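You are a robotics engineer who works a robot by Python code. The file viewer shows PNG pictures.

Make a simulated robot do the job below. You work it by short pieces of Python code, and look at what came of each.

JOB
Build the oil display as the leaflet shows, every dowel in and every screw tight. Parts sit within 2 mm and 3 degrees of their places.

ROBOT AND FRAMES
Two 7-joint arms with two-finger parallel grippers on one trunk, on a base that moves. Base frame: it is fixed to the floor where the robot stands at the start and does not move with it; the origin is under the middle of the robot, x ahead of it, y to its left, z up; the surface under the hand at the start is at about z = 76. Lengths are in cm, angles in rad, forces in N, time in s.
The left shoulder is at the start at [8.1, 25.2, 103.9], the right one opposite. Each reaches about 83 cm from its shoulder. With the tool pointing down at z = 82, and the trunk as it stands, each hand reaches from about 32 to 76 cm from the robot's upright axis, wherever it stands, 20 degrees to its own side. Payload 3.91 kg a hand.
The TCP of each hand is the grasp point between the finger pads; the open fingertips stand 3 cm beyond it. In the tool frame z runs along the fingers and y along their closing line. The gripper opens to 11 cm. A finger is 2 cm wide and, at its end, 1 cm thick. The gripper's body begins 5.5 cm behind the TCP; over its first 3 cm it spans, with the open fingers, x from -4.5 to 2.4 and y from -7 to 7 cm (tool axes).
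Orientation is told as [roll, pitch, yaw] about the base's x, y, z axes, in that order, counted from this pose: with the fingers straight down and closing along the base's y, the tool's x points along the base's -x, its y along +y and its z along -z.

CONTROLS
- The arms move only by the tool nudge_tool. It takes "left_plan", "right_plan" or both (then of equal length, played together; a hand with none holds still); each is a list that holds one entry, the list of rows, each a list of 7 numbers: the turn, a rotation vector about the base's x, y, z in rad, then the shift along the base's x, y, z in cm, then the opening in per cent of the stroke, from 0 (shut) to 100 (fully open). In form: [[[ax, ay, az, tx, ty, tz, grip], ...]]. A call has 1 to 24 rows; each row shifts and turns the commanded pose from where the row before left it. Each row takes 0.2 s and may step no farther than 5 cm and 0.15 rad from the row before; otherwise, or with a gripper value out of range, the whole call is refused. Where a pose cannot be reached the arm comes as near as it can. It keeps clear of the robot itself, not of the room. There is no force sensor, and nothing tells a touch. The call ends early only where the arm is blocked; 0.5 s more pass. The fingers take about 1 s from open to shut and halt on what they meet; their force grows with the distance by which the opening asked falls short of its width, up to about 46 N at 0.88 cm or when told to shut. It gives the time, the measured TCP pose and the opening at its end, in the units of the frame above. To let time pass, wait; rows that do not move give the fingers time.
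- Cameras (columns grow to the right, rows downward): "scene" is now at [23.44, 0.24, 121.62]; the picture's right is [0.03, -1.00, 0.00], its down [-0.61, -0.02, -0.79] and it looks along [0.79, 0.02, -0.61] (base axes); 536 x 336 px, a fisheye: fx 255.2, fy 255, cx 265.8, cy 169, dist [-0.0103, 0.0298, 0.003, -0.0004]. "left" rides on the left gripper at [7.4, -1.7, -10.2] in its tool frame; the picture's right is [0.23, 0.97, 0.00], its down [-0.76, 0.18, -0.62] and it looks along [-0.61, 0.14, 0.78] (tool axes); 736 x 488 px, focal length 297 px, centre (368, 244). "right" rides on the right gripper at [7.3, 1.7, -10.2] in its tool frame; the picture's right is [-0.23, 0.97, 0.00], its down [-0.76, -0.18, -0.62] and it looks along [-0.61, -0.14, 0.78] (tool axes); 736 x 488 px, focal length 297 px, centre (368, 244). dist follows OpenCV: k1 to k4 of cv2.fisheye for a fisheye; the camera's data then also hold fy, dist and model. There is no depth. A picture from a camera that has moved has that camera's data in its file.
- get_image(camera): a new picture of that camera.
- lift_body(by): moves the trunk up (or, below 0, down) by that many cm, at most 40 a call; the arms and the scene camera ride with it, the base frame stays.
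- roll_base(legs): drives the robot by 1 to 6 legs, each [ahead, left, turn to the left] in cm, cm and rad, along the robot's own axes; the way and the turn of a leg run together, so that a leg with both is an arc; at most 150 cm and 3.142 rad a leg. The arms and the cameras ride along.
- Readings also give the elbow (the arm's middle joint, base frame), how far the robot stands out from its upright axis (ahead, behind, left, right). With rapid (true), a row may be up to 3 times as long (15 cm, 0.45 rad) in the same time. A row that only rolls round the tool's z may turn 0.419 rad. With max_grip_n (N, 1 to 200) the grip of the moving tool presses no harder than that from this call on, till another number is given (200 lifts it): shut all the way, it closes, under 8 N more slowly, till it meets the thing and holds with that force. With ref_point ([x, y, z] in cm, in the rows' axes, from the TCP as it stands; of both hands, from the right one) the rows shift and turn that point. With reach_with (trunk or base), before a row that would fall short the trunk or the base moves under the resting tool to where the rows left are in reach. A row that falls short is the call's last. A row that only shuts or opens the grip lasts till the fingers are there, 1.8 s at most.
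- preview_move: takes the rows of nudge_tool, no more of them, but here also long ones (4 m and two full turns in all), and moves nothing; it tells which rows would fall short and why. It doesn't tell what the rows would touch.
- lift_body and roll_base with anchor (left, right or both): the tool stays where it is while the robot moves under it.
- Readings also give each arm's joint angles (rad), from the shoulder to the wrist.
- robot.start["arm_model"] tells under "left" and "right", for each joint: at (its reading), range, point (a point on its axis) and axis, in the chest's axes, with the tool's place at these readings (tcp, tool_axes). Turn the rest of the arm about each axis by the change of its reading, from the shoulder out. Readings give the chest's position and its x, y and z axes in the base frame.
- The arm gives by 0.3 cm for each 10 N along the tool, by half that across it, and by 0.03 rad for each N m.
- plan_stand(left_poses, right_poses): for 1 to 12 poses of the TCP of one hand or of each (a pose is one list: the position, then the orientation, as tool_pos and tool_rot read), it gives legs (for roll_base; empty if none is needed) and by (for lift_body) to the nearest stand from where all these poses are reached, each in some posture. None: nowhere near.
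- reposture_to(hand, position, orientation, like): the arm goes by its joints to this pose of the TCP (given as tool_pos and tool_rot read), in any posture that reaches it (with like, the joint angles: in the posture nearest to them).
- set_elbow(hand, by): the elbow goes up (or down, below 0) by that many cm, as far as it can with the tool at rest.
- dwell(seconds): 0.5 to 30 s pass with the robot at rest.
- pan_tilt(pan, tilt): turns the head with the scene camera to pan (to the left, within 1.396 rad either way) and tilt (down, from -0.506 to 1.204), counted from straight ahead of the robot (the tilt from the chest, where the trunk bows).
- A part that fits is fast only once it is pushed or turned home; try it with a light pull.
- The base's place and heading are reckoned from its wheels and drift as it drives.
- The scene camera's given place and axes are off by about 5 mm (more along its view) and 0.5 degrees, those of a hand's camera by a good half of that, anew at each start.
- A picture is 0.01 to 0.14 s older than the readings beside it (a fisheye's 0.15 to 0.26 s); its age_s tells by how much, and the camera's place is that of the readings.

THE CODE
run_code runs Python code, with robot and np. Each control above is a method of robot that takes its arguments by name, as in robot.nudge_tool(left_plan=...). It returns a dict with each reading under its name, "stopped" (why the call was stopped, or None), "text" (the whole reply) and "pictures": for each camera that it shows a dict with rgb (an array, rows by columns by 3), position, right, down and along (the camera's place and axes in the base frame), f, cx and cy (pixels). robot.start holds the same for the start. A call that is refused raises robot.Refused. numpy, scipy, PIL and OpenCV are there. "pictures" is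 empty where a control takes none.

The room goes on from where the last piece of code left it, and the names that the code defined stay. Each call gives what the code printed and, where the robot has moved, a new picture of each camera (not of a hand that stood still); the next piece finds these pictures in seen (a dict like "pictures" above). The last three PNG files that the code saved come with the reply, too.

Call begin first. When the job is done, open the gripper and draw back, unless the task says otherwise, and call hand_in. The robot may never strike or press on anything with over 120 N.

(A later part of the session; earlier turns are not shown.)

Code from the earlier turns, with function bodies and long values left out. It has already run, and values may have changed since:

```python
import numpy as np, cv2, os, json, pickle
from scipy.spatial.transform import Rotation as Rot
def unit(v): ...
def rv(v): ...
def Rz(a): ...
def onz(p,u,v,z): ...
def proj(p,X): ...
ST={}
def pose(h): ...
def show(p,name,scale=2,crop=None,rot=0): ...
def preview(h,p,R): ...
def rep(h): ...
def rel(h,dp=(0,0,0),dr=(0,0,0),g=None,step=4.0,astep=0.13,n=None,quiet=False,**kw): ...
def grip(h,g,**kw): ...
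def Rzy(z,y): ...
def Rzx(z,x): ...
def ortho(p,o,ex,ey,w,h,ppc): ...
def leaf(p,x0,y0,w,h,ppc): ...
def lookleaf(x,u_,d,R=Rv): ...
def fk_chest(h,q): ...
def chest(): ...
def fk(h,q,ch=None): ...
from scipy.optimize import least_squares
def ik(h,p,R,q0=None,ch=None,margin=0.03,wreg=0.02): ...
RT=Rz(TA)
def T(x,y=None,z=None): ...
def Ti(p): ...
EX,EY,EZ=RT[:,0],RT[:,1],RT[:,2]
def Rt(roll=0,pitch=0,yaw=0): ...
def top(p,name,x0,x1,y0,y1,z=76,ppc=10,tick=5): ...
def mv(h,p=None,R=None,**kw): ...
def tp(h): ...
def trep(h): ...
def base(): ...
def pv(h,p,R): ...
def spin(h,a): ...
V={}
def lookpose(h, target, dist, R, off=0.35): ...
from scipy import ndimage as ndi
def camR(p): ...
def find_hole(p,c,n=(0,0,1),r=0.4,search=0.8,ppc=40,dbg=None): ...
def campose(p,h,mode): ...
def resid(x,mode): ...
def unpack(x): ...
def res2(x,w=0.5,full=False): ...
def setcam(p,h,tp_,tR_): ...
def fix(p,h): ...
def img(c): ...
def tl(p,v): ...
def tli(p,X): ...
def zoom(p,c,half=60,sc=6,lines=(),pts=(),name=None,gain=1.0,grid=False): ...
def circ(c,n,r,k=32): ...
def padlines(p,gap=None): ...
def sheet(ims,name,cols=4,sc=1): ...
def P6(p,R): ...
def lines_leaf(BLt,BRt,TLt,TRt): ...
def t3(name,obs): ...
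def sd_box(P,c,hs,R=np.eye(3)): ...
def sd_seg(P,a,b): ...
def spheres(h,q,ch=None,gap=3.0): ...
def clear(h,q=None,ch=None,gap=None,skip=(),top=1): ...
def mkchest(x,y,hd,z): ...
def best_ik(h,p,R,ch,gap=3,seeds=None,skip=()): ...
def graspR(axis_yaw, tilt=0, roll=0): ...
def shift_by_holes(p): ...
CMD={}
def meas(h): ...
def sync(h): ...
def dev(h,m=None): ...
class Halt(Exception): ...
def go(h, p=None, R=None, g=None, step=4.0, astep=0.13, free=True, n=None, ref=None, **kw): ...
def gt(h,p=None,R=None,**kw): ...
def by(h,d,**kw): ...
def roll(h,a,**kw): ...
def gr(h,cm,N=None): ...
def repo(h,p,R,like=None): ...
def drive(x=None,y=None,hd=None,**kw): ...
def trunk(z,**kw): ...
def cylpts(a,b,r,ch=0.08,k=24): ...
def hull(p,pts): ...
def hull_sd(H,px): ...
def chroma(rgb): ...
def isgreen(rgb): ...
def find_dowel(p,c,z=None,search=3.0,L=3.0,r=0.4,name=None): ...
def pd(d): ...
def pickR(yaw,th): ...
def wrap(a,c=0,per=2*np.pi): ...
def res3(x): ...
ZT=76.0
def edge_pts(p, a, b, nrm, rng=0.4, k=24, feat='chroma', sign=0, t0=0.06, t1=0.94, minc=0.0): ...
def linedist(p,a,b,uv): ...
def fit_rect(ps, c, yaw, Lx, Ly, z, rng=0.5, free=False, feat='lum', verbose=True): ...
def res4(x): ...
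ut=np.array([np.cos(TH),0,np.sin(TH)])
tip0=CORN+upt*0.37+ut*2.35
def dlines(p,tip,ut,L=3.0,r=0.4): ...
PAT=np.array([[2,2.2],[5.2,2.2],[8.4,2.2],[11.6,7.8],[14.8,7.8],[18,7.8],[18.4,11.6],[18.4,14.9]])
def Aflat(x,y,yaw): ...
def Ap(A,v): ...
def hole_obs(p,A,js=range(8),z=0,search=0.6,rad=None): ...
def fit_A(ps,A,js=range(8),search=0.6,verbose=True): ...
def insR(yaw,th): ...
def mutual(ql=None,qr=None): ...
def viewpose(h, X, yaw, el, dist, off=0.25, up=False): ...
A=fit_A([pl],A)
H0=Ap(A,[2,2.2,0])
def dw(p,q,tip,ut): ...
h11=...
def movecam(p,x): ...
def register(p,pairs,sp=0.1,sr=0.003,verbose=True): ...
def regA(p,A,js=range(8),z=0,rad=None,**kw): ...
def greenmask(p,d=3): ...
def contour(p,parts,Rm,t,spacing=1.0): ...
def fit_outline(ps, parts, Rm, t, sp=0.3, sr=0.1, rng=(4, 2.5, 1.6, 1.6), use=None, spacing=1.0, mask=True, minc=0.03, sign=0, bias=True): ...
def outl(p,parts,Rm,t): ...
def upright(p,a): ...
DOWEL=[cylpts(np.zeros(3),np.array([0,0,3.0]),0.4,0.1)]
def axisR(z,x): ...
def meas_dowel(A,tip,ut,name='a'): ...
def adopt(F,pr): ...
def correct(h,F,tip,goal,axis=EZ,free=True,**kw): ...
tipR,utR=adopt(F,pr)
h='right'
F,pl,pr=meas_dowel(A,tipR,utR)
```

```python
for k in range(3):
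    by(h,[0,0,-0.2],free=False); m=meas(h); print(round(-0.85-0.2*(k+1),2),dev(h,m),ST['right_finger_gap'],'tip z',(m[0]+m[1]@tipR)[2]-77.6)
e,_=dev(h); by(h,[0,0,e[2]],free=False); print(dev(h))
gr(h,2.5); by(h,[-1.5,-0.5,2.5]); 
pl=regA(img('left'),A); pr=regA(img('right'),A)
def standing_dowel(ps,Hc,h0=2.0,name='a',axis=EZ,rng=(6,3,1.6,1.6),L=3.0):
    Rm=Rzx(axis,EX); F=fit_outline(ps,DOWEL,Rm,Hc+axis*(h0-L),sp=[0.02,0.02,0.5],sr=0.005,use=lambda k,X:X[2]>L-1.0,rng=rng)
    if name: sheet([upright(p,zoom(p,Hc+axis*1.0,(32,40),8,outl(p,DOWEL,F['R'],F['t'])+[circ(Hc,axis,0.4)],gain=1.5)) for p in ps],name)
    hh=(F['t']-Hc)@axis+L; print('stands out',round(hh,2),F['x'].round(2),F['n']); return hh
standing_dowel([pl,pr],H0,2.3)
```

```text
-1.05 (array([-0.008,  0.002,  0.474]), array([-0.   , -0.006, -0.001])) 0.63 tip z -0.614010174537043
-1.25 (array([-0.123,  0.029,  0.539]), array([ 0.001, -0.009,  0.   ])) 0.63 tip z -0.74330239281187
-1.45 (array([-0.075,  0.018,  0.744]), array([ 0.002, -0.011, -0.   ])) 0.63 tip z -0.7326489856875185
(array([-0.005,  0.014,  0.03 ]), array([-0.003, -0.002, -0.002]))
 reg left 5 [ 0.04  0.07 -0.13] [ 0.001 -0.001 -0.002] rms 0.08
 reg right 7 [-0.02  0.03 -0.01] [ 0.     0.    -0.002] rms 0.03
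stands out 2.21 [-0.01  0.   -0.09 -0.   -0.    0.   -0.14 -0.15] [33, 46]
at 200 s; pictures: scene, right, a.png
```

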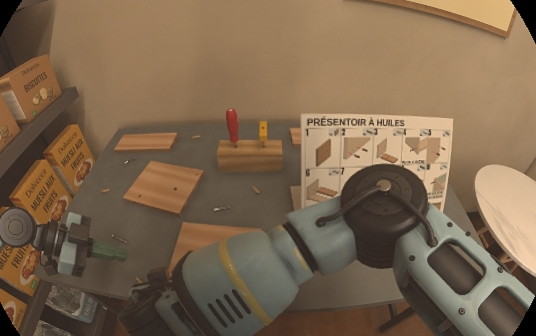

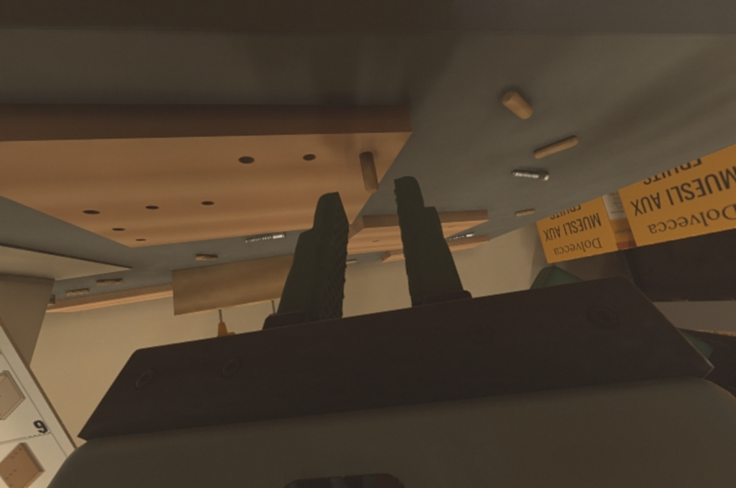

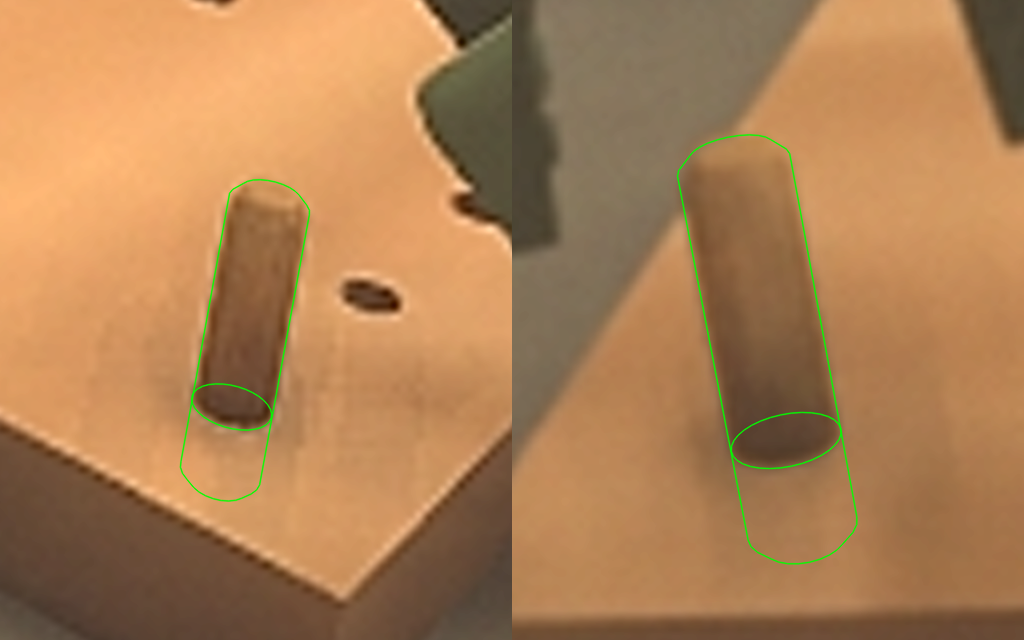

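```python
by('left',[-1,4,1])
TIP=np.array([0,0,2.96])
by(h,[0,0,3]); gr(h,0,N=200)
go(h,H0+[0,0,4.5],Rt(0,0,0.35),ref=TIP); print(mutual())
go(h,H0+[0,0,2.5],ref=TIP)
for z in np.arange(2.0,0.3,-0.25):
    go(h,H0+[0,0,z],ref=TIP,free=False); m=meas(h); zz=(m[0]+m[1]@TIP)[2]-77.6; print(round(z,2),'top',round(zz,2),'N',round((zz-z)/0.03),dev(h,m)[0][:2])
go(h,H0+[0,0,3],ref=TIP,free=False); by(h,[1,0,3])
pl=regA(img('left'),A); pr=regA(img('right'),A); standing_dowel([pl,pr],H0,1.9)
```

```text
DEV right [-1.194 -0.478  0.58 ] [ 0.078 -0.208 -0.006] ["right hand out of reach, approached as far as the arm can: row 5 (row 5: the arm would meet the robot's body; short by 0.6 cm and 0.105 rad)"]
right T [ 7.215 19.178 85.64 ] [ 0.003 -0.222  0.344] gap 0.0 q [1.923, -0.297, -1.676, 1.358, 1.234, -1.424, 1.342] elb [  3.075 -12.965 107.63 ] t 203.5
Traceback (most recent call last):
  File "code41", line 5, in <module>
    go(h,H0+[0,0,4.5],Rt(0,0,0.35),ref=TIP); print(mutual())
    ~~^^^^^^^^^^^^^^^^^^^^^^^^^^^^^^^^^^^^^
Halt
at 204 s; pictures: scene, right, left
```

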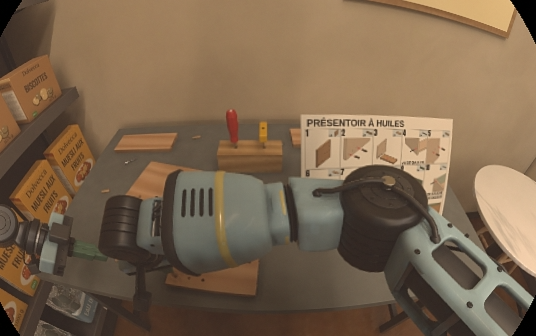

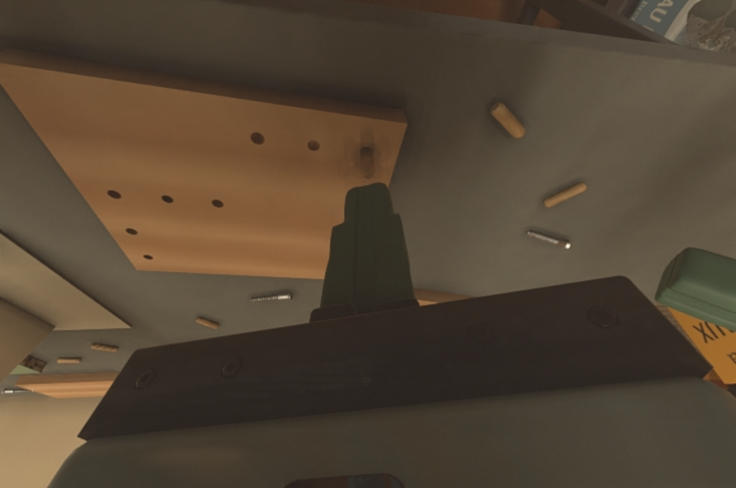

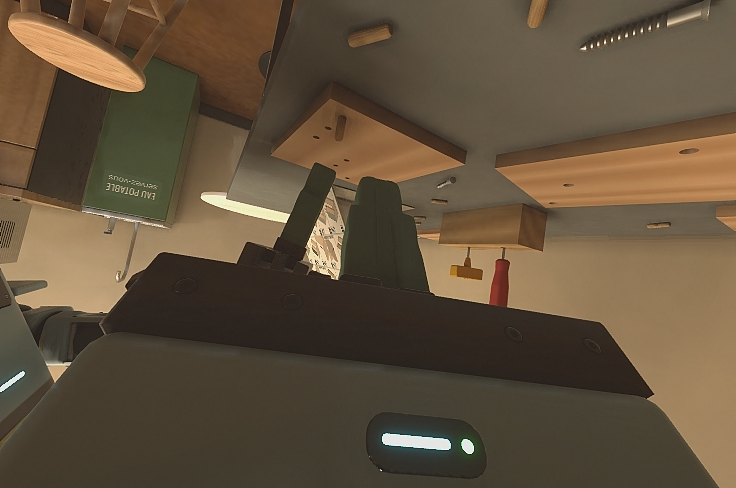

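```python
by('right',[0,-8,6]); gt('left',[16,32,98],Rt(0,-0.1,-0.5)); trep('left')
drive(y=8)
go('right',H0+[0,0,8],Rt(0,0,0.35),ref=TIP); pr=img('right'); A=fit_A([pr],A,js=range(1,8)); H0=Ap(A,[2,2.2,0])
pl=img('left'); show(pl,'a',1.5); print(mutual(),clear('left',top=2))
```

```text
left T [16.076 32.162 98.05 ] [ 0.    -0.103 -0.492] gap 0.0 q [1.918, 1.063, -1.22, 1.878, 1.536, -1.703, 0.309] elb [ -8.597  52.336 109.87 ] t 206.9
base (array([-34.112,   8.264]), np.float64(-0.0072330774734970515)) took 1.8
A [ 6.356 21.758 77.6  ] yaw -1.6361 shift [-0.001 -0.049  0.005] n [1, 2, 3, 4, 5, 6, 7] rms 0.05
(8.7, 'body', 'body') [(7.8, 'store', 'upper'), (26.9, 'table', 'body')]
at 209 s; pictures: scene, right, left, a.png
```

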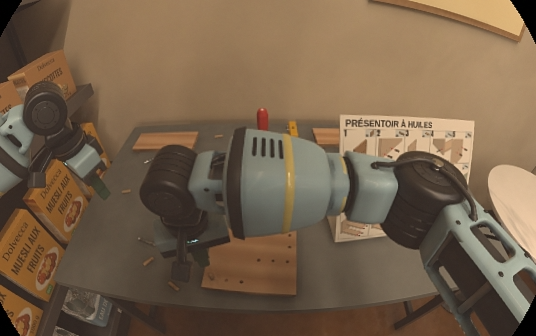

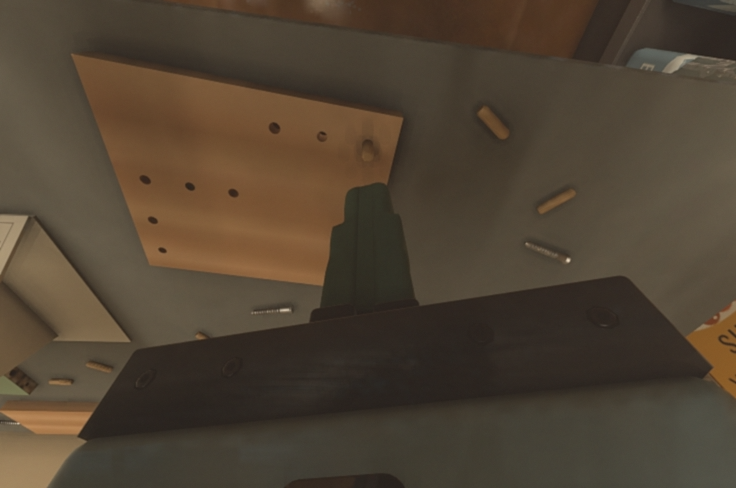

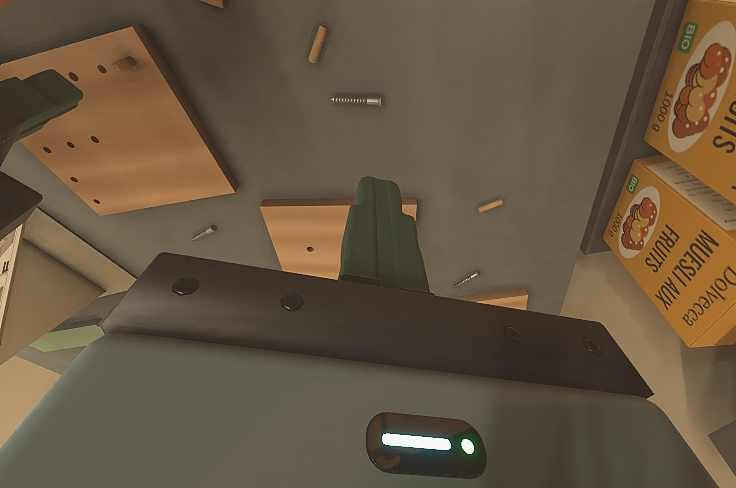

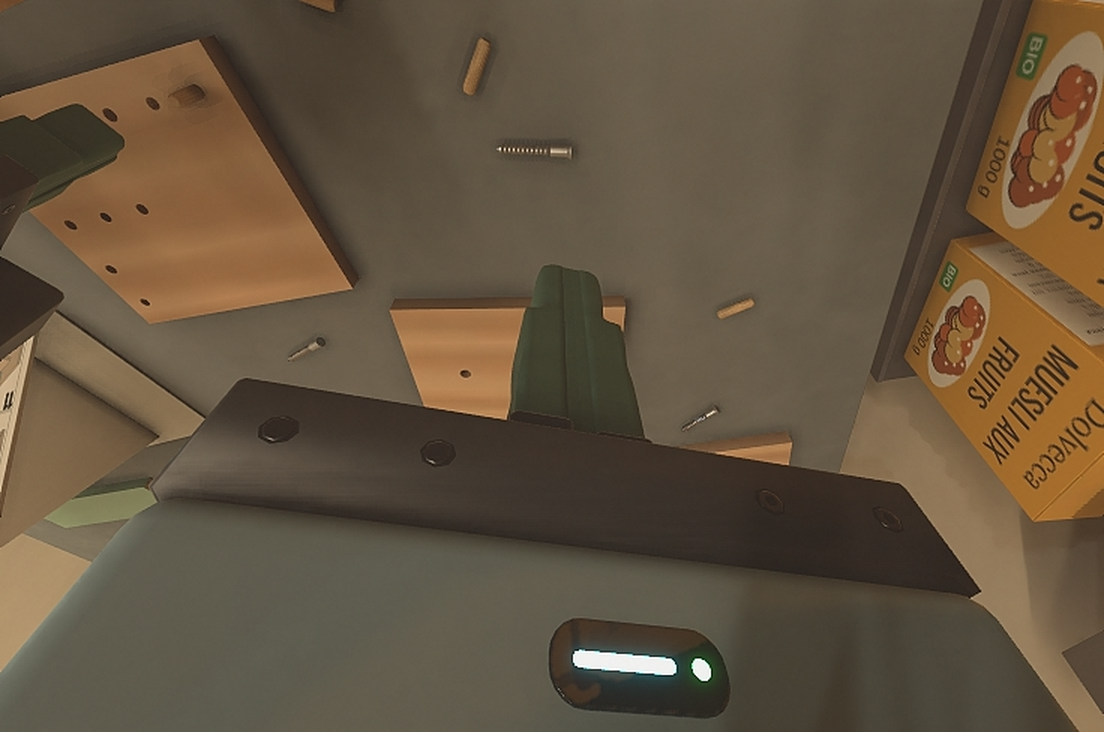

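```python
print('store edge',Ti(onz(pl,650,30,60.2)),Ti(onz(pl,585,250,60.2)))
TIPR=TIP+[0,0.06,0]
go(h,H0+[0,0,2.6],ref=TIPR)
for z in np.arange(2.0,0.2,-0.25):
    go(h,H0+[0,0,z],ref=TIPR,free=False); m=meas(h); zz=(m[0]+m[1]@TIP)[2]-77.6; print(round(z,2),'top',round(zz,2),'N',round((zz-z)/0.03),dev(h,m)[0][:2])
go(h,H0+[0,0,3],ref=TIPR,free=False); by(h,[3,0,3])
pl=regA(img('left'),A,range(1,8)); pr=regA(img('right'),A,range(1,8)); standing_dowel([pl,pr],H0,1.9)
```

```text
store edge [23.892 74.868 60.2  ] [65.956 75.894 60.2  ]
2.0 top 2.26 N 9 [0.022 0.02 ]
1.75 top 2.25 N 17 [0.024 0.018]
1.5 top 2.25 N 25 [-0.082  0.083]
1.25 top 2.13 N 29 [-0.011  0.087]
1.0 top 1.86 N 29 [-0.031  0.021]
0.75 top 1.82 N 36 [-0.037  0.014]
0.5 top 1.88 N 46 [-0.083  0.019]
0.25 top 1.87 N 54 [-0.084  0.02 ]
 reg left 3 [ 0.01 -0.09 -0.  ] [-0.     0.001 -0.002] rms 0.05
 reg right 7 [ 0.04 -0.07 -0.01] [-0.     0.001 -0.001] rms 0.04
stands out 1.77 [-0.01 -0.03 -0.13  0.   -0.    0.   -0.03 -1.13] [28, 32]
at 216 s; pictures: scene, right, a.png
```

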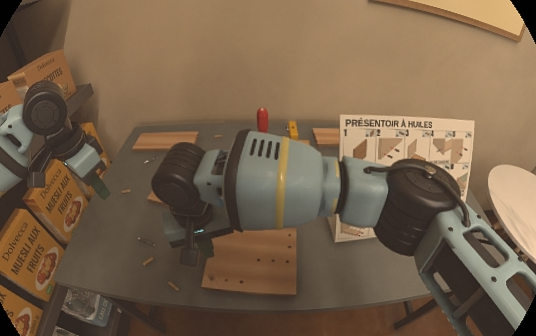

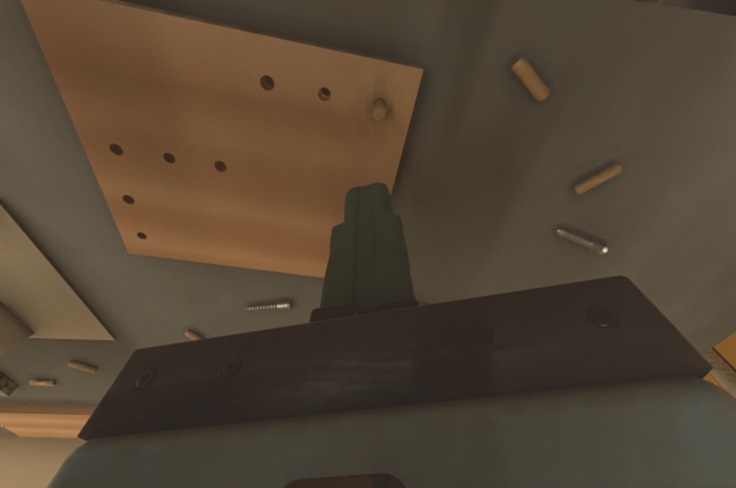

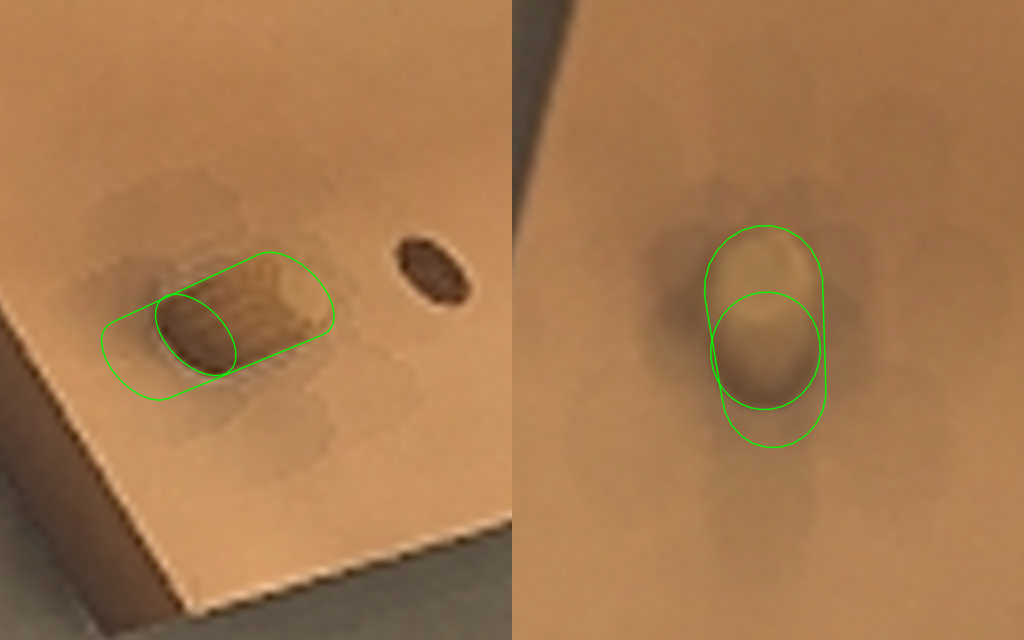

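```python
h12=r'''
TIP=np.array([0,0,2.96]); CORN=np.array([-1,0,2.96]); YOFF={'left':0.0,'right':0.05}
def lowpt(R,gap):
    P=np.array([[x,s*(gap/2+t),z] for x in(-1,1) for s in(-1,1) for t,z in((0,2.96),(1.0,2.96),(1.5,1.3))]); return ((P-TIP)@R.T)[:,2].min()
def safe(h,skip=(),lim=1.0):
    c=clear(h,skip=skip); m=mutual()
    if c[0]<lim or m[0]<lim: print('CLEAR?',c,m)
    return c
def check(h,p,R,ref=None,gap=None,skip=()):
    p=np.array(p)-(0 if ref is None else R@ref); q,e=ik(h,p,R); return e,clear(h,q,gap=gap,skip=skip),q.round(2)
def find_screw(p,c,search=3.0,name=None,head=None):
    z=ZT+0.4; ppc=20; w=2*search+5; c=np.array(c,float)
    a=ortho(p,T(c[0]-w/2,c[1]-w/2,z),EX,EY,w,w,ppc); g=np.log(a.astype(np.float32).sum(2)+20)
    bg=cv2.medianBlur(np.clip((g-3)*60,0,255).astype(np.uint8),61)/60+3
    e=np.hypot(*np.gradient(cv2.GaussianBlur(g,(0,0),1.2)))*8+np.abs(g-bg)*0.5
    bad=cv2.dilate(((a.sum(2)==0)|(chroma(a)>np.median(chroma(a))+0.1)|(cv2.morphologyEx(isgreen(a).astype(np.uint8),cv2.MORPH_OPEN,np.ones((15,15)))>0)).astype(np.uint8),np.ones((9,9)))>0
    e[bad]=0; e=np.minimum(cv2.GaussianBlur(e,(0,0),2),0.45); best=(-9,)
    k=64; yy,xx=np.mgrid[-k:k+1,-k:k+1]/ppc
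    for ang in np.arange(0,np.pi,0.035):
        s_=xx*np.cos(ang)+yy*np.sin(ang); t=-xx*np.sin(ang)+yy*np.cos(ang)
        inn=((abs(s_)<2.5)&(abs(t)<0.35)).astype(np.float32); out=((abs(s_)<3.0)&(abs(t)<0.85)).astype(np.float32)-inn
        sc=cv2.filter2D(e,-1,inn/inn.sum()-0.8*out/out.sum(),borderType=cv2.BORDER_CONSTANT)[50:-50,50:-50]; i=np.unravel_index(sc.argmax(),sc.shape)
        if sc[i]>best[0]: best=(sc[i],ang,i[1]+50,i[0]+50)
    _,ang,ix,iy=best; cc=np.array([c[0]-w/2+(ix+.5)/ppc,c[1]-w/2+(iy+.5)/ppc,z])
    if head is not None: ang=wrap(ang,head,np.pi)
    u=np.array([np.cos(ang),np.sin(ang),0])
    out=dict(c=cc,yaw=ang,score=best[0],lines=[circ(T(cc-u*2.5),RT@u,0.5),circ(T(cc+u*2.5),RT@u,0.15)])
    if name: zoom(p,T(cc),55,5,out['lines'],name=name,gain=1.4)
    return out
def finder(kind): return find_dowel if kind=='d' else find_screw
HELD={}
def vpick(h,c,kind,yaw,tilt=0,rl=0,hov=6.0,off=0.0,N=15,skip=(),name='a',gap=2.4):
    # yaw: heading of the hand (as graspR); the part's axis is matched to it modulo pi
    gr(h,3.2); R=graspR(yaw,tilt,rl); back=-R[:,2]
    gt(h,np.array([c[0],c[1],ZT+0.5])+back@RT*hov+R[:,0]@RT*-1.5,R,ref=TIP); safe(h,skip)
    p=img(h); d=finder(kind)(p,c); y=wrap(d['yaw'],yaw,np.pi); pd(d); z1=zoom(p,T(d['c']),50,4,d['lines'],gain=1.4)
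    R=graspR(y,tilt,rl); u=np.array([np.cos(y),np.sin(y),0])
    def goal(d):
        zt=ZT+0.06-lowpt(R,gap); ref=TIP+[np.sign(tilt)*min(1,abs(tilt)*2),YOFF[h],0]
        a=d['c']+u*off; t0=T(a)-R@ref+R@TIP; yv=R[:,1]
        t1=t0.copy(); t1[2]=zt; hy=unit(yv*[1,1,0]); t1+=hy*((t0-t1)@yv)/(hy@yv); return t1
    g=goal(d); go(h,g+[0,0,1.6],R,ref=TIP); safe(h,skip); p=img(h)
    try:
        d2=finder(kind)(p,d['c'],search=1.5)
        if np.linalg.norm(d2['c']-d['c'])<0.7: d2['yaw']=d['yaw']; d=d2
    except Exception as ex: print('2nd look failed')
    z2=zoom(p,T(d['c']),50,4,d['lines']+padlines(p),gain=1.4)
    g=goal(d); gr(h,gap); go(h,g+[0,0,0.8],R,ref=TIP); go(h,g,R,ref=TIP,free=False); safe(h,skip)
    w=gr(h,0,N=N); m=meas(h); HELD[h]=dict(loc=m[1].T@(T(d['c'])-m[0])*[1,0,1],R=R,yaw=y,zc=m[0][2])
    by(h,[0,0,3],step=2); p=img(h); print('gap',w,p['gap'])
    if name: sheet([z1,z2,zoom(p,tl(p,TIP),50,4,gain=1.4)],name)
    if p['gap']<0.3: raise Halt()
def vplace(h,c,yaw,name='b',skip=(),R=None):
    H=HELD[h]; R=Rz(yaw-H['yaw'])@H['R'] if R is None else R
    t=T(c[0],c[1],ZT+0.4)-R@H['loc']; t[2]=max(t[2],ZT+0.04-lowpt(R,1.4)-(R@TIP)[2])
    go(h,t+[0,0,4],R); safe(h,skip); go(h,t+[0,0,0.6],R); go(h,t+[0,0,0.02],R,free=False)
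    gr(h,1.3); gr(h,2.2); by(h,[0,0,5],step=2); p=img(h)
    if name: zoom(p,T(c[0],c[1],ZT+0.4),(90,60),3,pts=[T(c[0],c[1],ZT+0.4)],name=name,gain=1.4)
    return p
'''
open('h12.py','w').write(h12); exec(h12)
gt('right',[14,-12,98],Rt(0,-0.1,0))
vpick('left',[11.8,36.3],'d',-0.8)
p=vplace('left',[8,48],0); pd(find_dowel(p,[8,48]))
```

```text
{'c': array([11.806, 36.155, 76.4  ]), 'yaw': np.float64(2.376), 'L': np.float64(2.929), 'r': np.float64(0.418), 'rms': np.float64(0.117)}
gap 0.66 0.66
{'c': array([ 8.067, 48.031, 76.4  ]), 'yaw': np.float64(-3.134), 'L': np.float64(2.946), 'r': np.float64(0.412), 'rms': np.float64(0.076)}
at 231 s; pictures: scene, right, left, a.png, b.png
```

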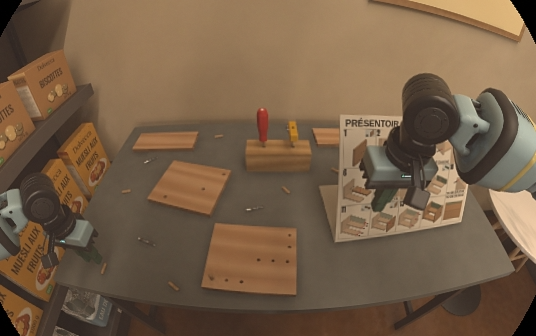

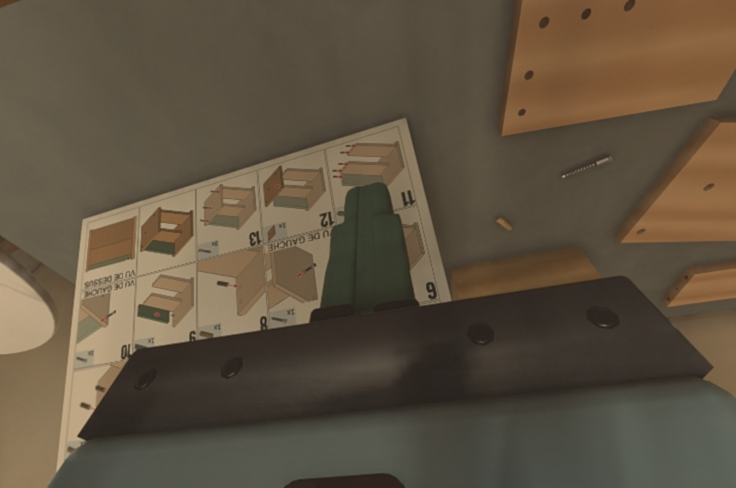

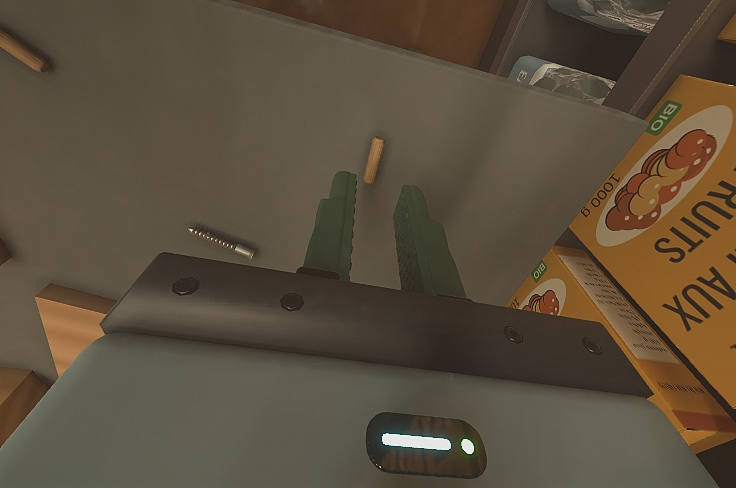

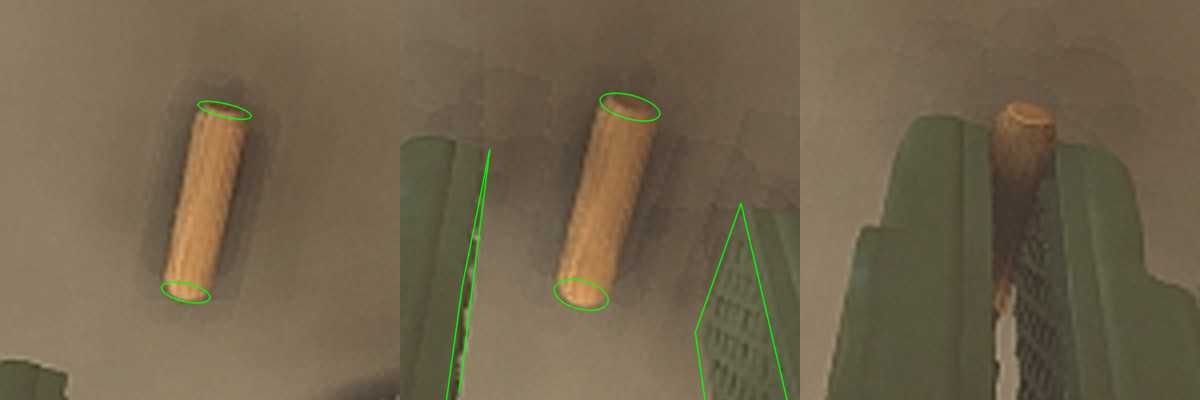

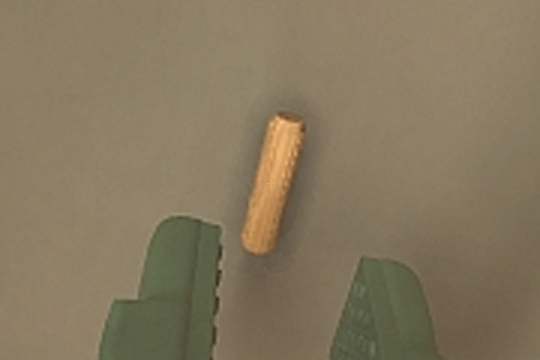

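```python
h13=r'''
_go=go if '_go' not in globals() else _go
SKIP=[]
def pathcheck(h,p,R,ref=None,lim=0.8):
    p0,Rc=CMD[h]; R=Rc if R is None else R; ref=np.zeros(3) if ref is None else np.array(ref,float)
    a0=p0+Rc@ref; a1=a0 if p is None else np.array(p,float); dr=Rot.from_matrix(R@Rc.T).as_rotvec()
    n=int(np.ceil(max(np.linalg.norm(a1-a0)/3,np.linalg.norm(dr)/0.2)-1e-9)); q=np.array(ST[h+'_joint angles']); worst=(99,)
    if np.linalg.norm(a1-a0)<1.0 and np.linalg.norm(dr)<0.05: return
    c0=min(clear(h,skip=SKIP)[0],mutual()[0])
    for i in range(1,n+1):
        Ri=rv(dr*i/n)@Rc; q,e=ik(h,a0+(a1-a0)*i/n-Ri@ref,Ri,q,margin=0.0)
        c=clear(h,q,skip=SKIP); m=mutual(**{'ql' if h=='left' else 'qr':q})
        for w in (c,m):
            if w[0]<worst[0]: worst=w+(i,n)
    if worst[0]<min(lim,c0-0.3): print('PATH',h,worst,'to',Ti(a1)); raise Halt()
def go(h,p=None,R=None,chk=True,**kw):
    if chk: pathcheck(h,p,R,kw.get('ref'))
    r=_go(h,p,R,**kw)
    c=clear(h,skip=SKIP)
    if chk and c[0]<0.5: print('near',h,c)
    return r
'''
open('h13.py','w').write(h13); exec(h13)
vpick('left',[17.2,38.3],'s',-1.8,off=-0.3)
p=vplace('left',[9,52.5],0); trep('left'); print(clear('left'))
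vpick('left',[6.1,28.6],'d',0.95,name='c')
p=vplace('left',[8,34],0,name=None)
```

```text
{'c': array([17.325, 38.925, 76.4  ]), 'yaw': np.float64(0.98), 'score': np.float64(0.153)}
gap 0.62 0.63
left T [ 8.751 52.384 84.22 ] [0.001 0.001 0.003] gap 2.21 q [1.634, 1.381, -1.349, 1.918, 1.426, -1.41, 0.546] elb [-18.504  65.839 108.78 ] t 247.5
(3.4, 'store', 'upper')
{'c': array([ 6.314, 28.408, 76.4  ]), 'yaw': np.float64(1.002), 'L': np.float64(2.961), 'r': np.float64(0.418), 'rms': np.float64(0.088)}
gap 0.64 0.64
at 261 s; pictures: scene, left, a.png, b.png, c.png
```

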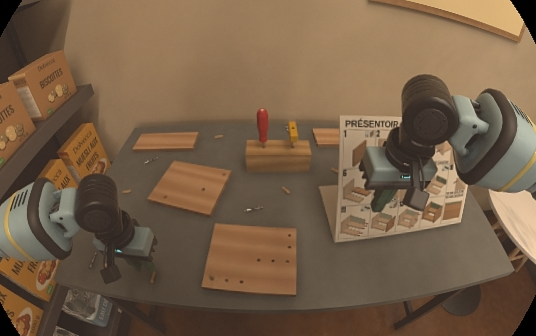

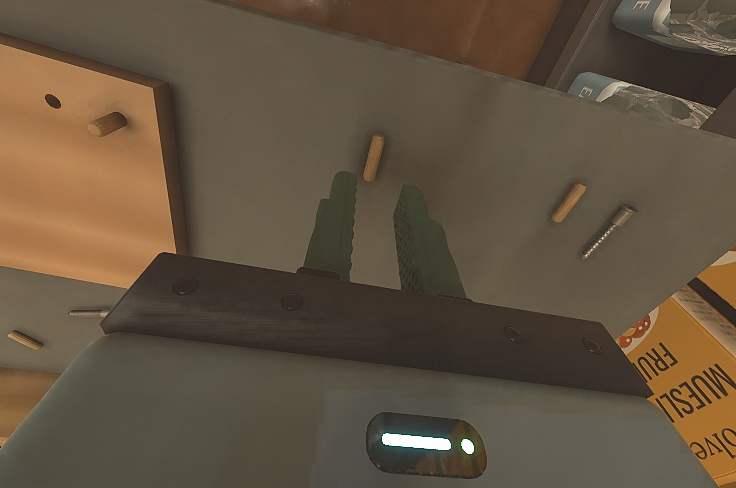

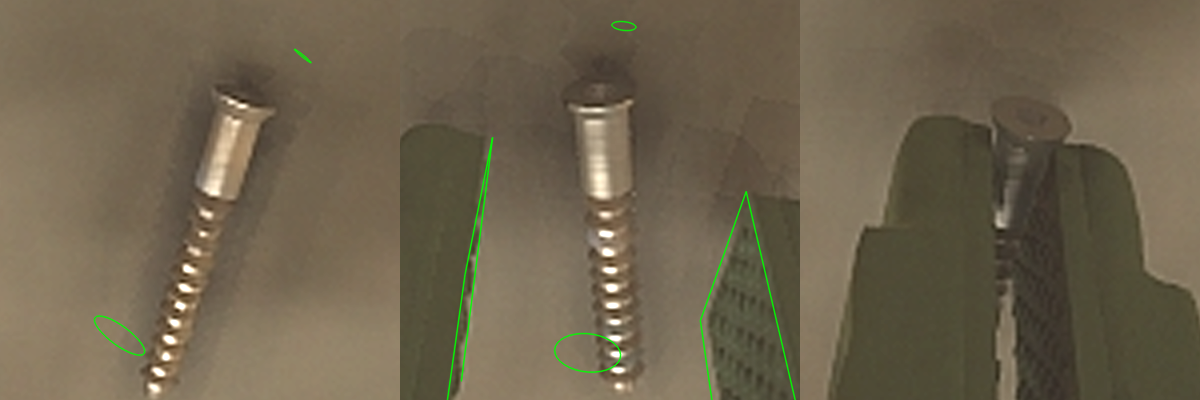

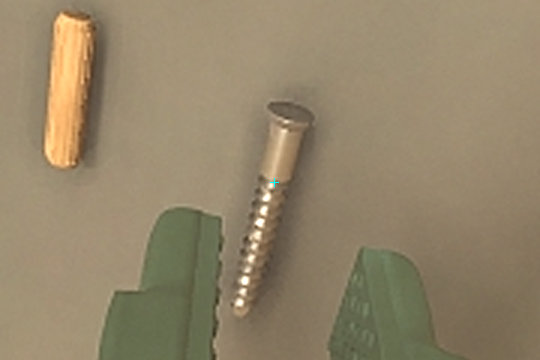

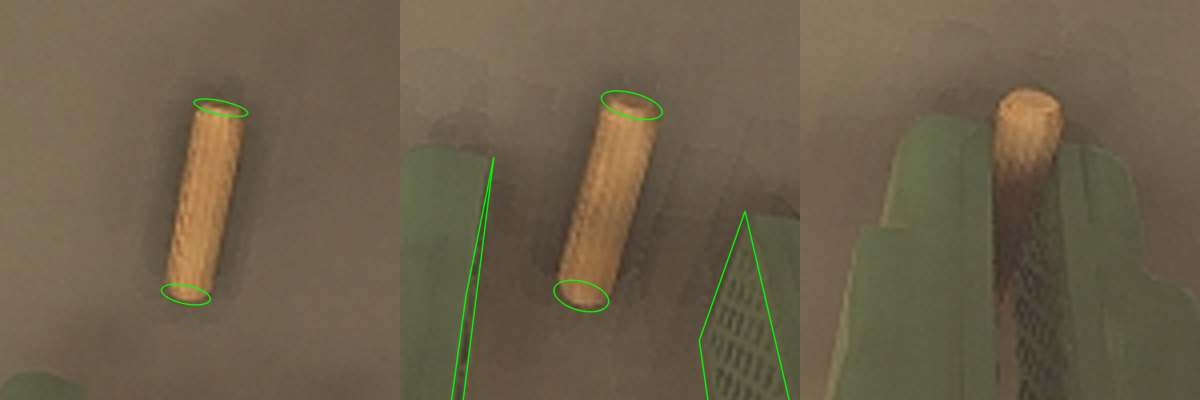

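```python
gt('left',[14,50,82],Rt(0,0,0)); ps=img('left')
gt('left',[12,42,88]); ps2=img('left')
a=top(ps,None,5,13,50.5,54.5,z=76.4,ppc=100,tick=0.5); b=top(ps2,None,5,13,50.5,54.5,z=76.4,ppc=100,tick=0.5)
sheet([np.array(a),np.array(b)],'a')
```

```text
at 263 s; pictures: scene, left, a.png
```

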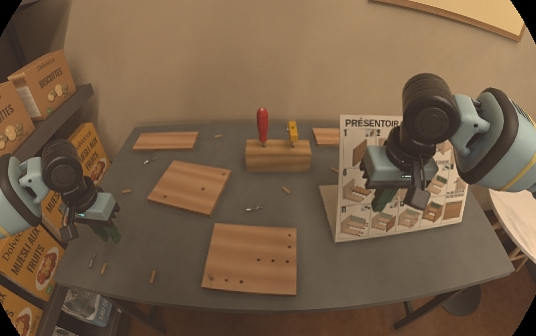

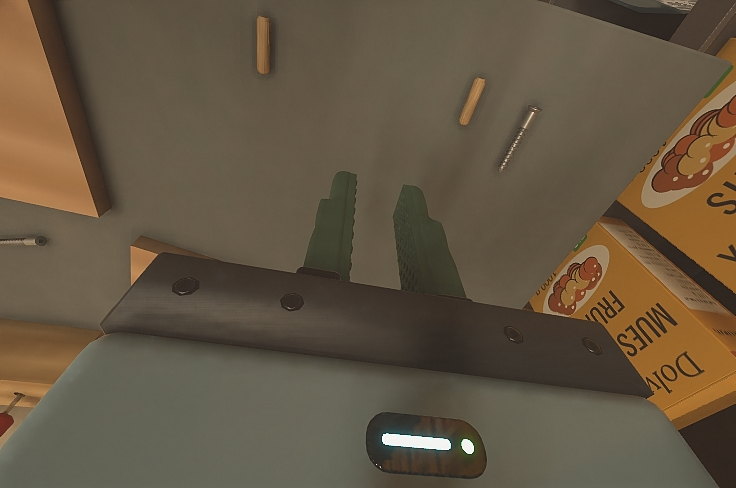

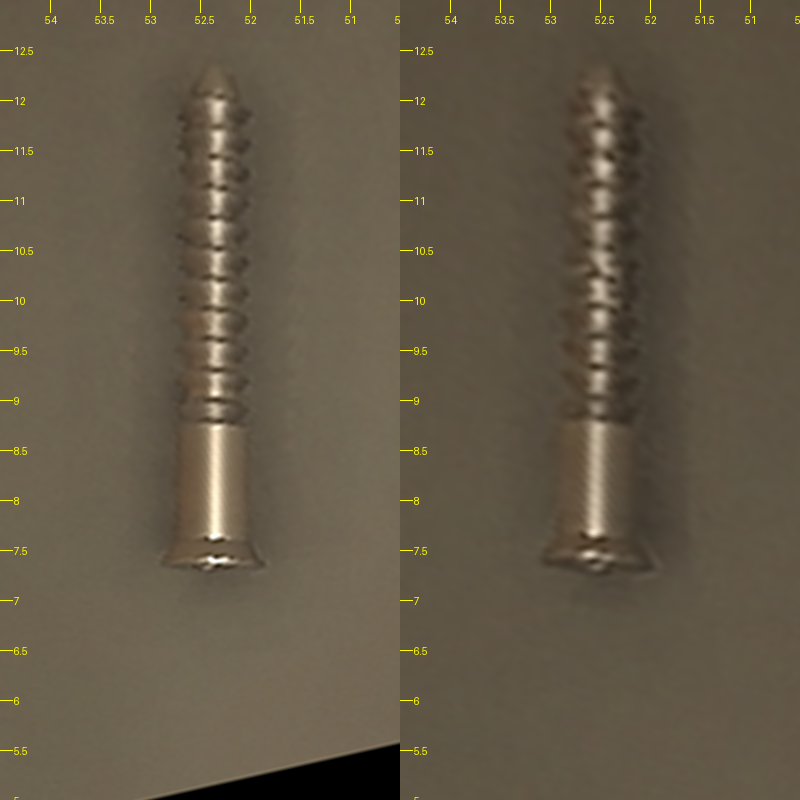

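```python
h14=r'''
def find_screw(p,c,search=2.5,name=None,head=None):
    z=ZT+0.4; ppc=20; w=2*search+6; c=np.array(c,float)
    a=ortho(p,T(c[0]-w/2,c[1]-w/2,z),EX,EY,w,w,ppc); g=np.log(a.astype(np.float32).sum(2)+20)
    e=np.hypot(*np.gradient(cv2.GaussianBlur(g,(0,0),1.0)))*10; e=np.clip(e-0.06,0,0.5)
    op=lambda m,k:cv2.morphologyEx(m.astype(np.uint8),cv2.MORPH_OPEN,np.ones((k,k)))>0
    bad=cv2.dilate(((a.sum(2)==0)|op(chroma(a)>0.22,11)|op(isgreen(a),11)).astype(np.uint8),np.ones((11,11)))>0
    e[bad]=0; e=cv2.GaussianBlur(e,(0,0),1.5); best=(-9,)
    k=64; yy,xx=np.mgrid[-k:k+1,-k:k+1]/ppc
    for ang in np.arange(0,np.pi,0.025):
        s_=xx*np.cos(ang)+yy*np.sin(ang); t=-xx*np.sin(ang)+yy*np.cos(ang)
        inn=((abs(s_)<2.55)&(abs(t)<0.38)).astype(np.float32); out=((abs(s_)<3.1)&(abs(t)<0.85)).astype(np.float32)-inn
        sc=cv2.filter2D(e,-1,inn/inn.sum()-1.0*out/out.sum(),borderType=cv2.BORDER_CONSTANT)[60:-60,60:-60]; i=np.unravel_index(sc.argmax(),sc.shape)
        if sc[i]>best[0]: best=(sc[i],ang,i[1]+60,i[0]+60)
    _,ang,ix,iy=best; cc=np.array([c[0]-w/2+(ix+.5)/ppc,c[1]-w/2+(iy+.5)/ppc,z])
    if head is not None: ang=wrap(ang,head,np.pi)
    u=np.array([np.cos(ang),np.sin(ang),0])
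    out=dict(c=cc,yaw=ang,score=best[0],lines=[circ(T(cc-u*2.5),RT@u,0.5),circ(T(cc+u*2.5),RT@u,0.5)])
    if name: zoom(p,T(cc),55,5,out['lines'],name=name,gain=1.4)
    return out
'''
open('h14.py','w').write(h14); exec(h14)
zs=[]
for p,c in ((ps,[9,52.5]),(ps2,[9,52.5]),(V['l1'],[29,11.3]),(V['l1'],[48.5,47.7]),(V['r3'],[57.5,-3.8]),(V['r3'],[65.5,0]),(V['r3'],[65.4,-39]),(V['l3'],[29,11.3])):
    d=find_screw(p,c); pd(d); L=np.linalg.norm(T(d['c'])-p['position']); hf=int(1100/L); zs.append(zoom(p,T(d['c']),hf,150/hf,d['lines'],gain=1.5))
sheet(zs,'a',4)
```

```text
{'c': array([ 9.725, 52.375, 76.4  ]), 'yaw': np.float64(0.0), 'score': np.float32(0.299)}
{'c': array([ 9.725, 52.475, 76.4  ]), 'yaw': np.float64(0.0), 'score': np.float32(0.302)}
{'c': array([29.025, 10.875, 76.4  ]), 'yaw': np.float64(1.875), 'score': np.float32(0.288)}
{'c': array([48.825, 47.175, 76.4  ]), 'yaw': np.float64(2.225), 'score': np.float32(0.283)}
{'c': array([57.525, -4.175, 76.4  ]), 'yaw': np.float64(1.65), 'score': np.float32(0.245)}
{'c': array([66.025, -0.125, 76.4  ]), 'yaw': np.float64(0.2), 'score': np.float32(0.268)}
{'c': array([ 65.375, -38.875,  76.4  ]), 'yaw': np.float64(1.425), 'score': np.float32(0.292)}
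{'c': array([29.125, 11.075, 76.4  ]), 'yaw': np.float64(1.825), 'score': np.float32(0.278)}
at 263 s; pictures: a.png
```

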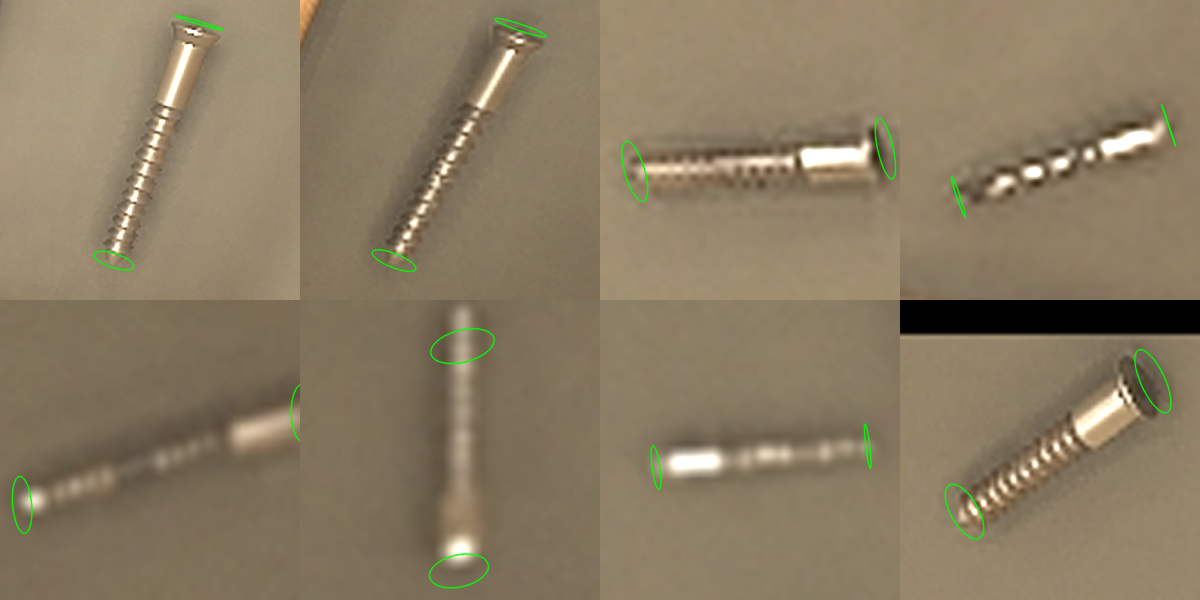

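```python
h15=r'''
TH=np.radians(48)
def goq(h,p,R,ref=None,first=True,**kw):
    # like go, but a large turn is done as a roll about the fingers, the way the last joint allows
    Rc=CMD[h][1]; M=Rc.T@R; qq=Rot.from_matrix(M).as_quat(); tw=wrap(2*np.arctan2(qq[2],qq[3])); sg=-1 if h=='left' else 1
    q0=np.array(ST[h+'_joint angles']); pp=np.array(p)-(0 if ref is None else R@ref); best=None
    for t in (tw,tw-np.sign(tw)*2*np.pi):
        Rm=R@Rz(-t); q,e=ik(h,pp,Rm,q0); q7=q[6]+sg*t
        cost=abs(t)*0.1+max(0,abs(q7)-2.6)*10
        if best is None or cost<best[0]: best=(cost,t,q7)
    t=best[1]
    if abs(t)<1.0: return go(h,p,R,ref=ref,**kw)
    t1=np.clip(q0[6]+sg*t,-2.7,2.7); t1=(t1-q0[6])*sg
    if not first: go(h,pp,R@Rz(-t)); t1=t
    q=q0.copy() if first else np.array(ST[h+'_joint angles'])
    for s_ in np.linspace(0,1,9)[1:]:
        q2=q.copy(); q2[6]+=sg*t1*s_; c=min(clear(h,q2,skip=SKIP),mutual(**{'ql' if h=='left' else 'qr':q2}))
        if c[0]<0.5: print('ROLL',c); raise Halt()
    roll(h,t1); return go(h,p,R,ref=ref,**kw)
def tpick(h,c,kind,yaw,th=TH,N=30,name='a',back=None):
    L=3.0 if kind=='d' else 5.0; back=(0.62 if kind=='d' else 0.95) if back is None else back   # contact, from the rear end
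    R=pickR(yaw,th); ref=CORN+[0,YOFF[h],0]; u=np.array([np.cos(yaw),np.sin(yaw),0]); gr(h,3.4)
    goq(h,T(np.array([c[0],c[1],ZT+12])-u*2),R,ref=ref); go(h,T(np.array([c[0],c[1],ZT+3.5])-u*2.2),R,ref=ref)
    p=img(h); d=finder(kind)(p,c,search=1.6); y=wrap(d['yaw'],yaw,np.pi); u=np.array([np.cos(y),np.sin(y),0]); R=pickR(y,th)
    g=d['c']-u*(L/2-back); g[2]=ZT+1.2; gr(h,2.6); gt(h,g,R,ref=ref); p=img(h); d=finder(kind)(p,d['c'],search=1.0); pd(d)
    z1=zoom(p,T(d['c']),60,4,d['lines']+padlines(p),gain=1.4)
    g=d['c']-u*(L/2-back); gr(h,1.7); g[2]=ZT+0.4; gt(h,g,R,ref=ref); g[2]=ZT+0.04; gt(h,g,R,ref=ref,free=False)
    w=gr(h,0,N=N); by(h,[0,0,4],step=2); p=img(h); print('gap',w,p['gap'])
    ut=np.array([np.cos(th),0,np.sin(th)]); up_=np.array([np.sin(th),0,-np.cos(th)])
    if kind=='s': a=0.035; ut,tip=ut*np.cos(a)-up_*np.sin(a),ref+up_*(0.5-0.04-5*a)+ut*(L-back)
    else: tip=ref+up_*0.36+ut*(L-back)
    HELD[h]=dict(kind=kind,tip=tip,ut=ut); parts=DOWEL if kind=='d' else SCREW
    Rm=Rzy(-p['tR']@ut,p['tR'][:,1]); F=fit_outline([p],parts,Rm,tl(p,tip),sp=[0.01,0.05,0.2],sr=[0.02,0.005,0.005],use=lambda k,X:X[2]<L-1.2)
    HELD[h]['tip'],HELD[h]['ut']=adopt(F,p); print('in hand',HELD[h],F['x'].round(2),F['n'])
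    if name: sheet([z1,zoom(p,tl(p,tip-ut*L/2.5),60,4,outl(p,parts,F['R'],F['t']),gain=1.4)],name)
    if p['gap']<0.3: raise Halt()
def adopt(F,pr): return tli(pr,F['t']), -pr['tR'].T@F['R'][:,2]
def heldR(h,yaw):
    R=insR(yaw,TH); v=R@HELD[h]['ut']; w=np.cross(v,-EZ); return rv(unit(w)*np.arcsin(np.linalg.norm(w)))@R if np.linalg.norm(w)>1e-6 else R
_Z=np.array([0,0,1.])
SCREW=[np.vstack([circ([0,0,0],_Z,0.1,16),circ([0,0,0.45],_Z,0.3,16),circ([0,0,3.6],_Z,0.3,16)]),np.vstack([circ([0,0,3.6],_Z,0.35,16),circ([0,0,4.8],_Z,0.35,16)]),np.vstack([circ([0,0,4.75],_Z,0.35,16),circ([0,0,4.95],_Z,0.5,16),circ([0,0,5.0],_Z,0.5,16)])]
def push(h,zs,goal,ref,stopN=45,k=0.022):
    out=[]
    for z in zs:
        go(h,goal+[0,0,z],ref=ref,free=False,chk=False); m=meas(h); X=m[0]+m[1]@ref-goal; N=(X[2]-z)/k; out.append((z,X[2],N))
        print('  cmd %.2f at %.2f  %d N'%(z,X[2],N),(X@RT)[:2].round(2),end=';')
        if N>stopN: break
    print(); return out
def relax(h):
    e,er=dev(h,meas(h)); by(h,[0,0,e[2]],free=False,chk=False)
'''
open('h15.py','w').write(h15); exec(h15)
tpick('left',[8,34],'d',0); trep('left')
```

```text
DEV left [ 2.757  2.924 -0.774] [ 0.001  0.299 -0.   ] ['left hand out of reach, approached as far as the arm can: row 5 (row 5: joint 4 at its end (1 is at the shoulder); short by 0.8 cm and 0.052 rad)']
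left T [ 7.226 36.924 89.95 ] [-0.001  0.539  3.141] gap 3.43 q [1.758, 1.299, -1.45, 2.517, 0.857, -1.361, -1.854] elb [-15.614  64.717 108.11 ] t 267.2
Traceback (most recent call last):
  File "code48", line 54, in <module>
    tpick('left',[8,34],'d',0); trep('left')
    ~~~~~^^^^^^^^^^^^^^^^^^^^^
Halt
at 267 s; pictures: scene, left
```

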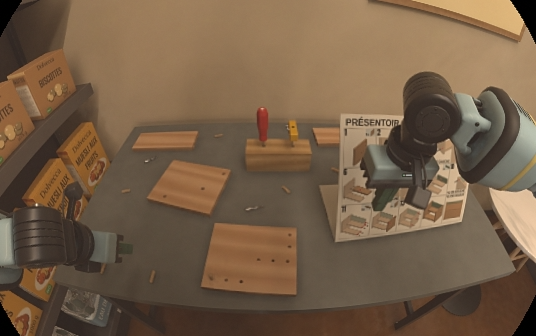

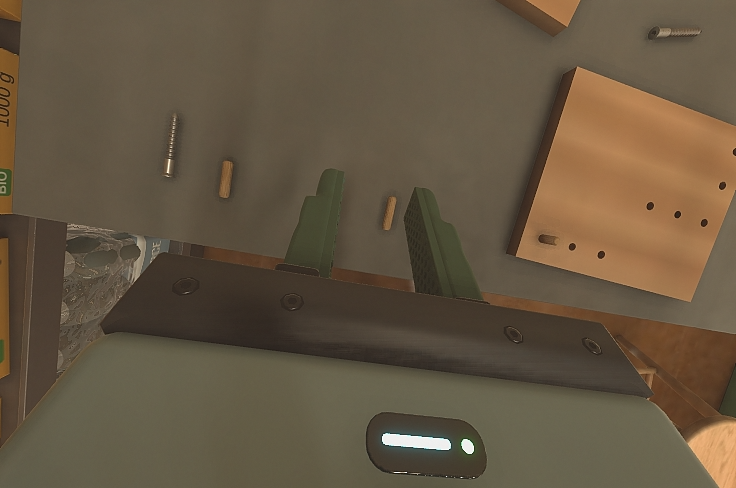

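```python
drive(x=-44,y=5)
tpick('left',[8,34],'d',0); trep('left')
```

```text
base (array([-43.934,   4.773]), np.float64(-0.003233077473497048)) took 1.5
{'c': array([ 8.011, 34.029, 76.4  ]), 'yaw': np.float64(3.146), 'L': np.float64(2.955), 'r': np.float64(0.418), 'rms': np.float64(0.112)}
gap 0.62 0.62
in hand {'kind': 'd', 'tip': array([ 0.842, -0.023,  4.468]), 'ut': array([ 0.669, -0.007,  0.743])} [ 0.   -0.02  0.03 -0.01 -0.   -0.   -0.04] [54]
left T [ 5.603 34.008 82.76 ] [-0.003  0.837  3.14 ] gap 0.62 q [1.545, 1.175, -1.539, 2.253, 0.265, -1.098, -1.707] elb [-23.723  59.575 103.64 ] t 276.8
at 277 s; pictures: scene, right, left, a.png
```

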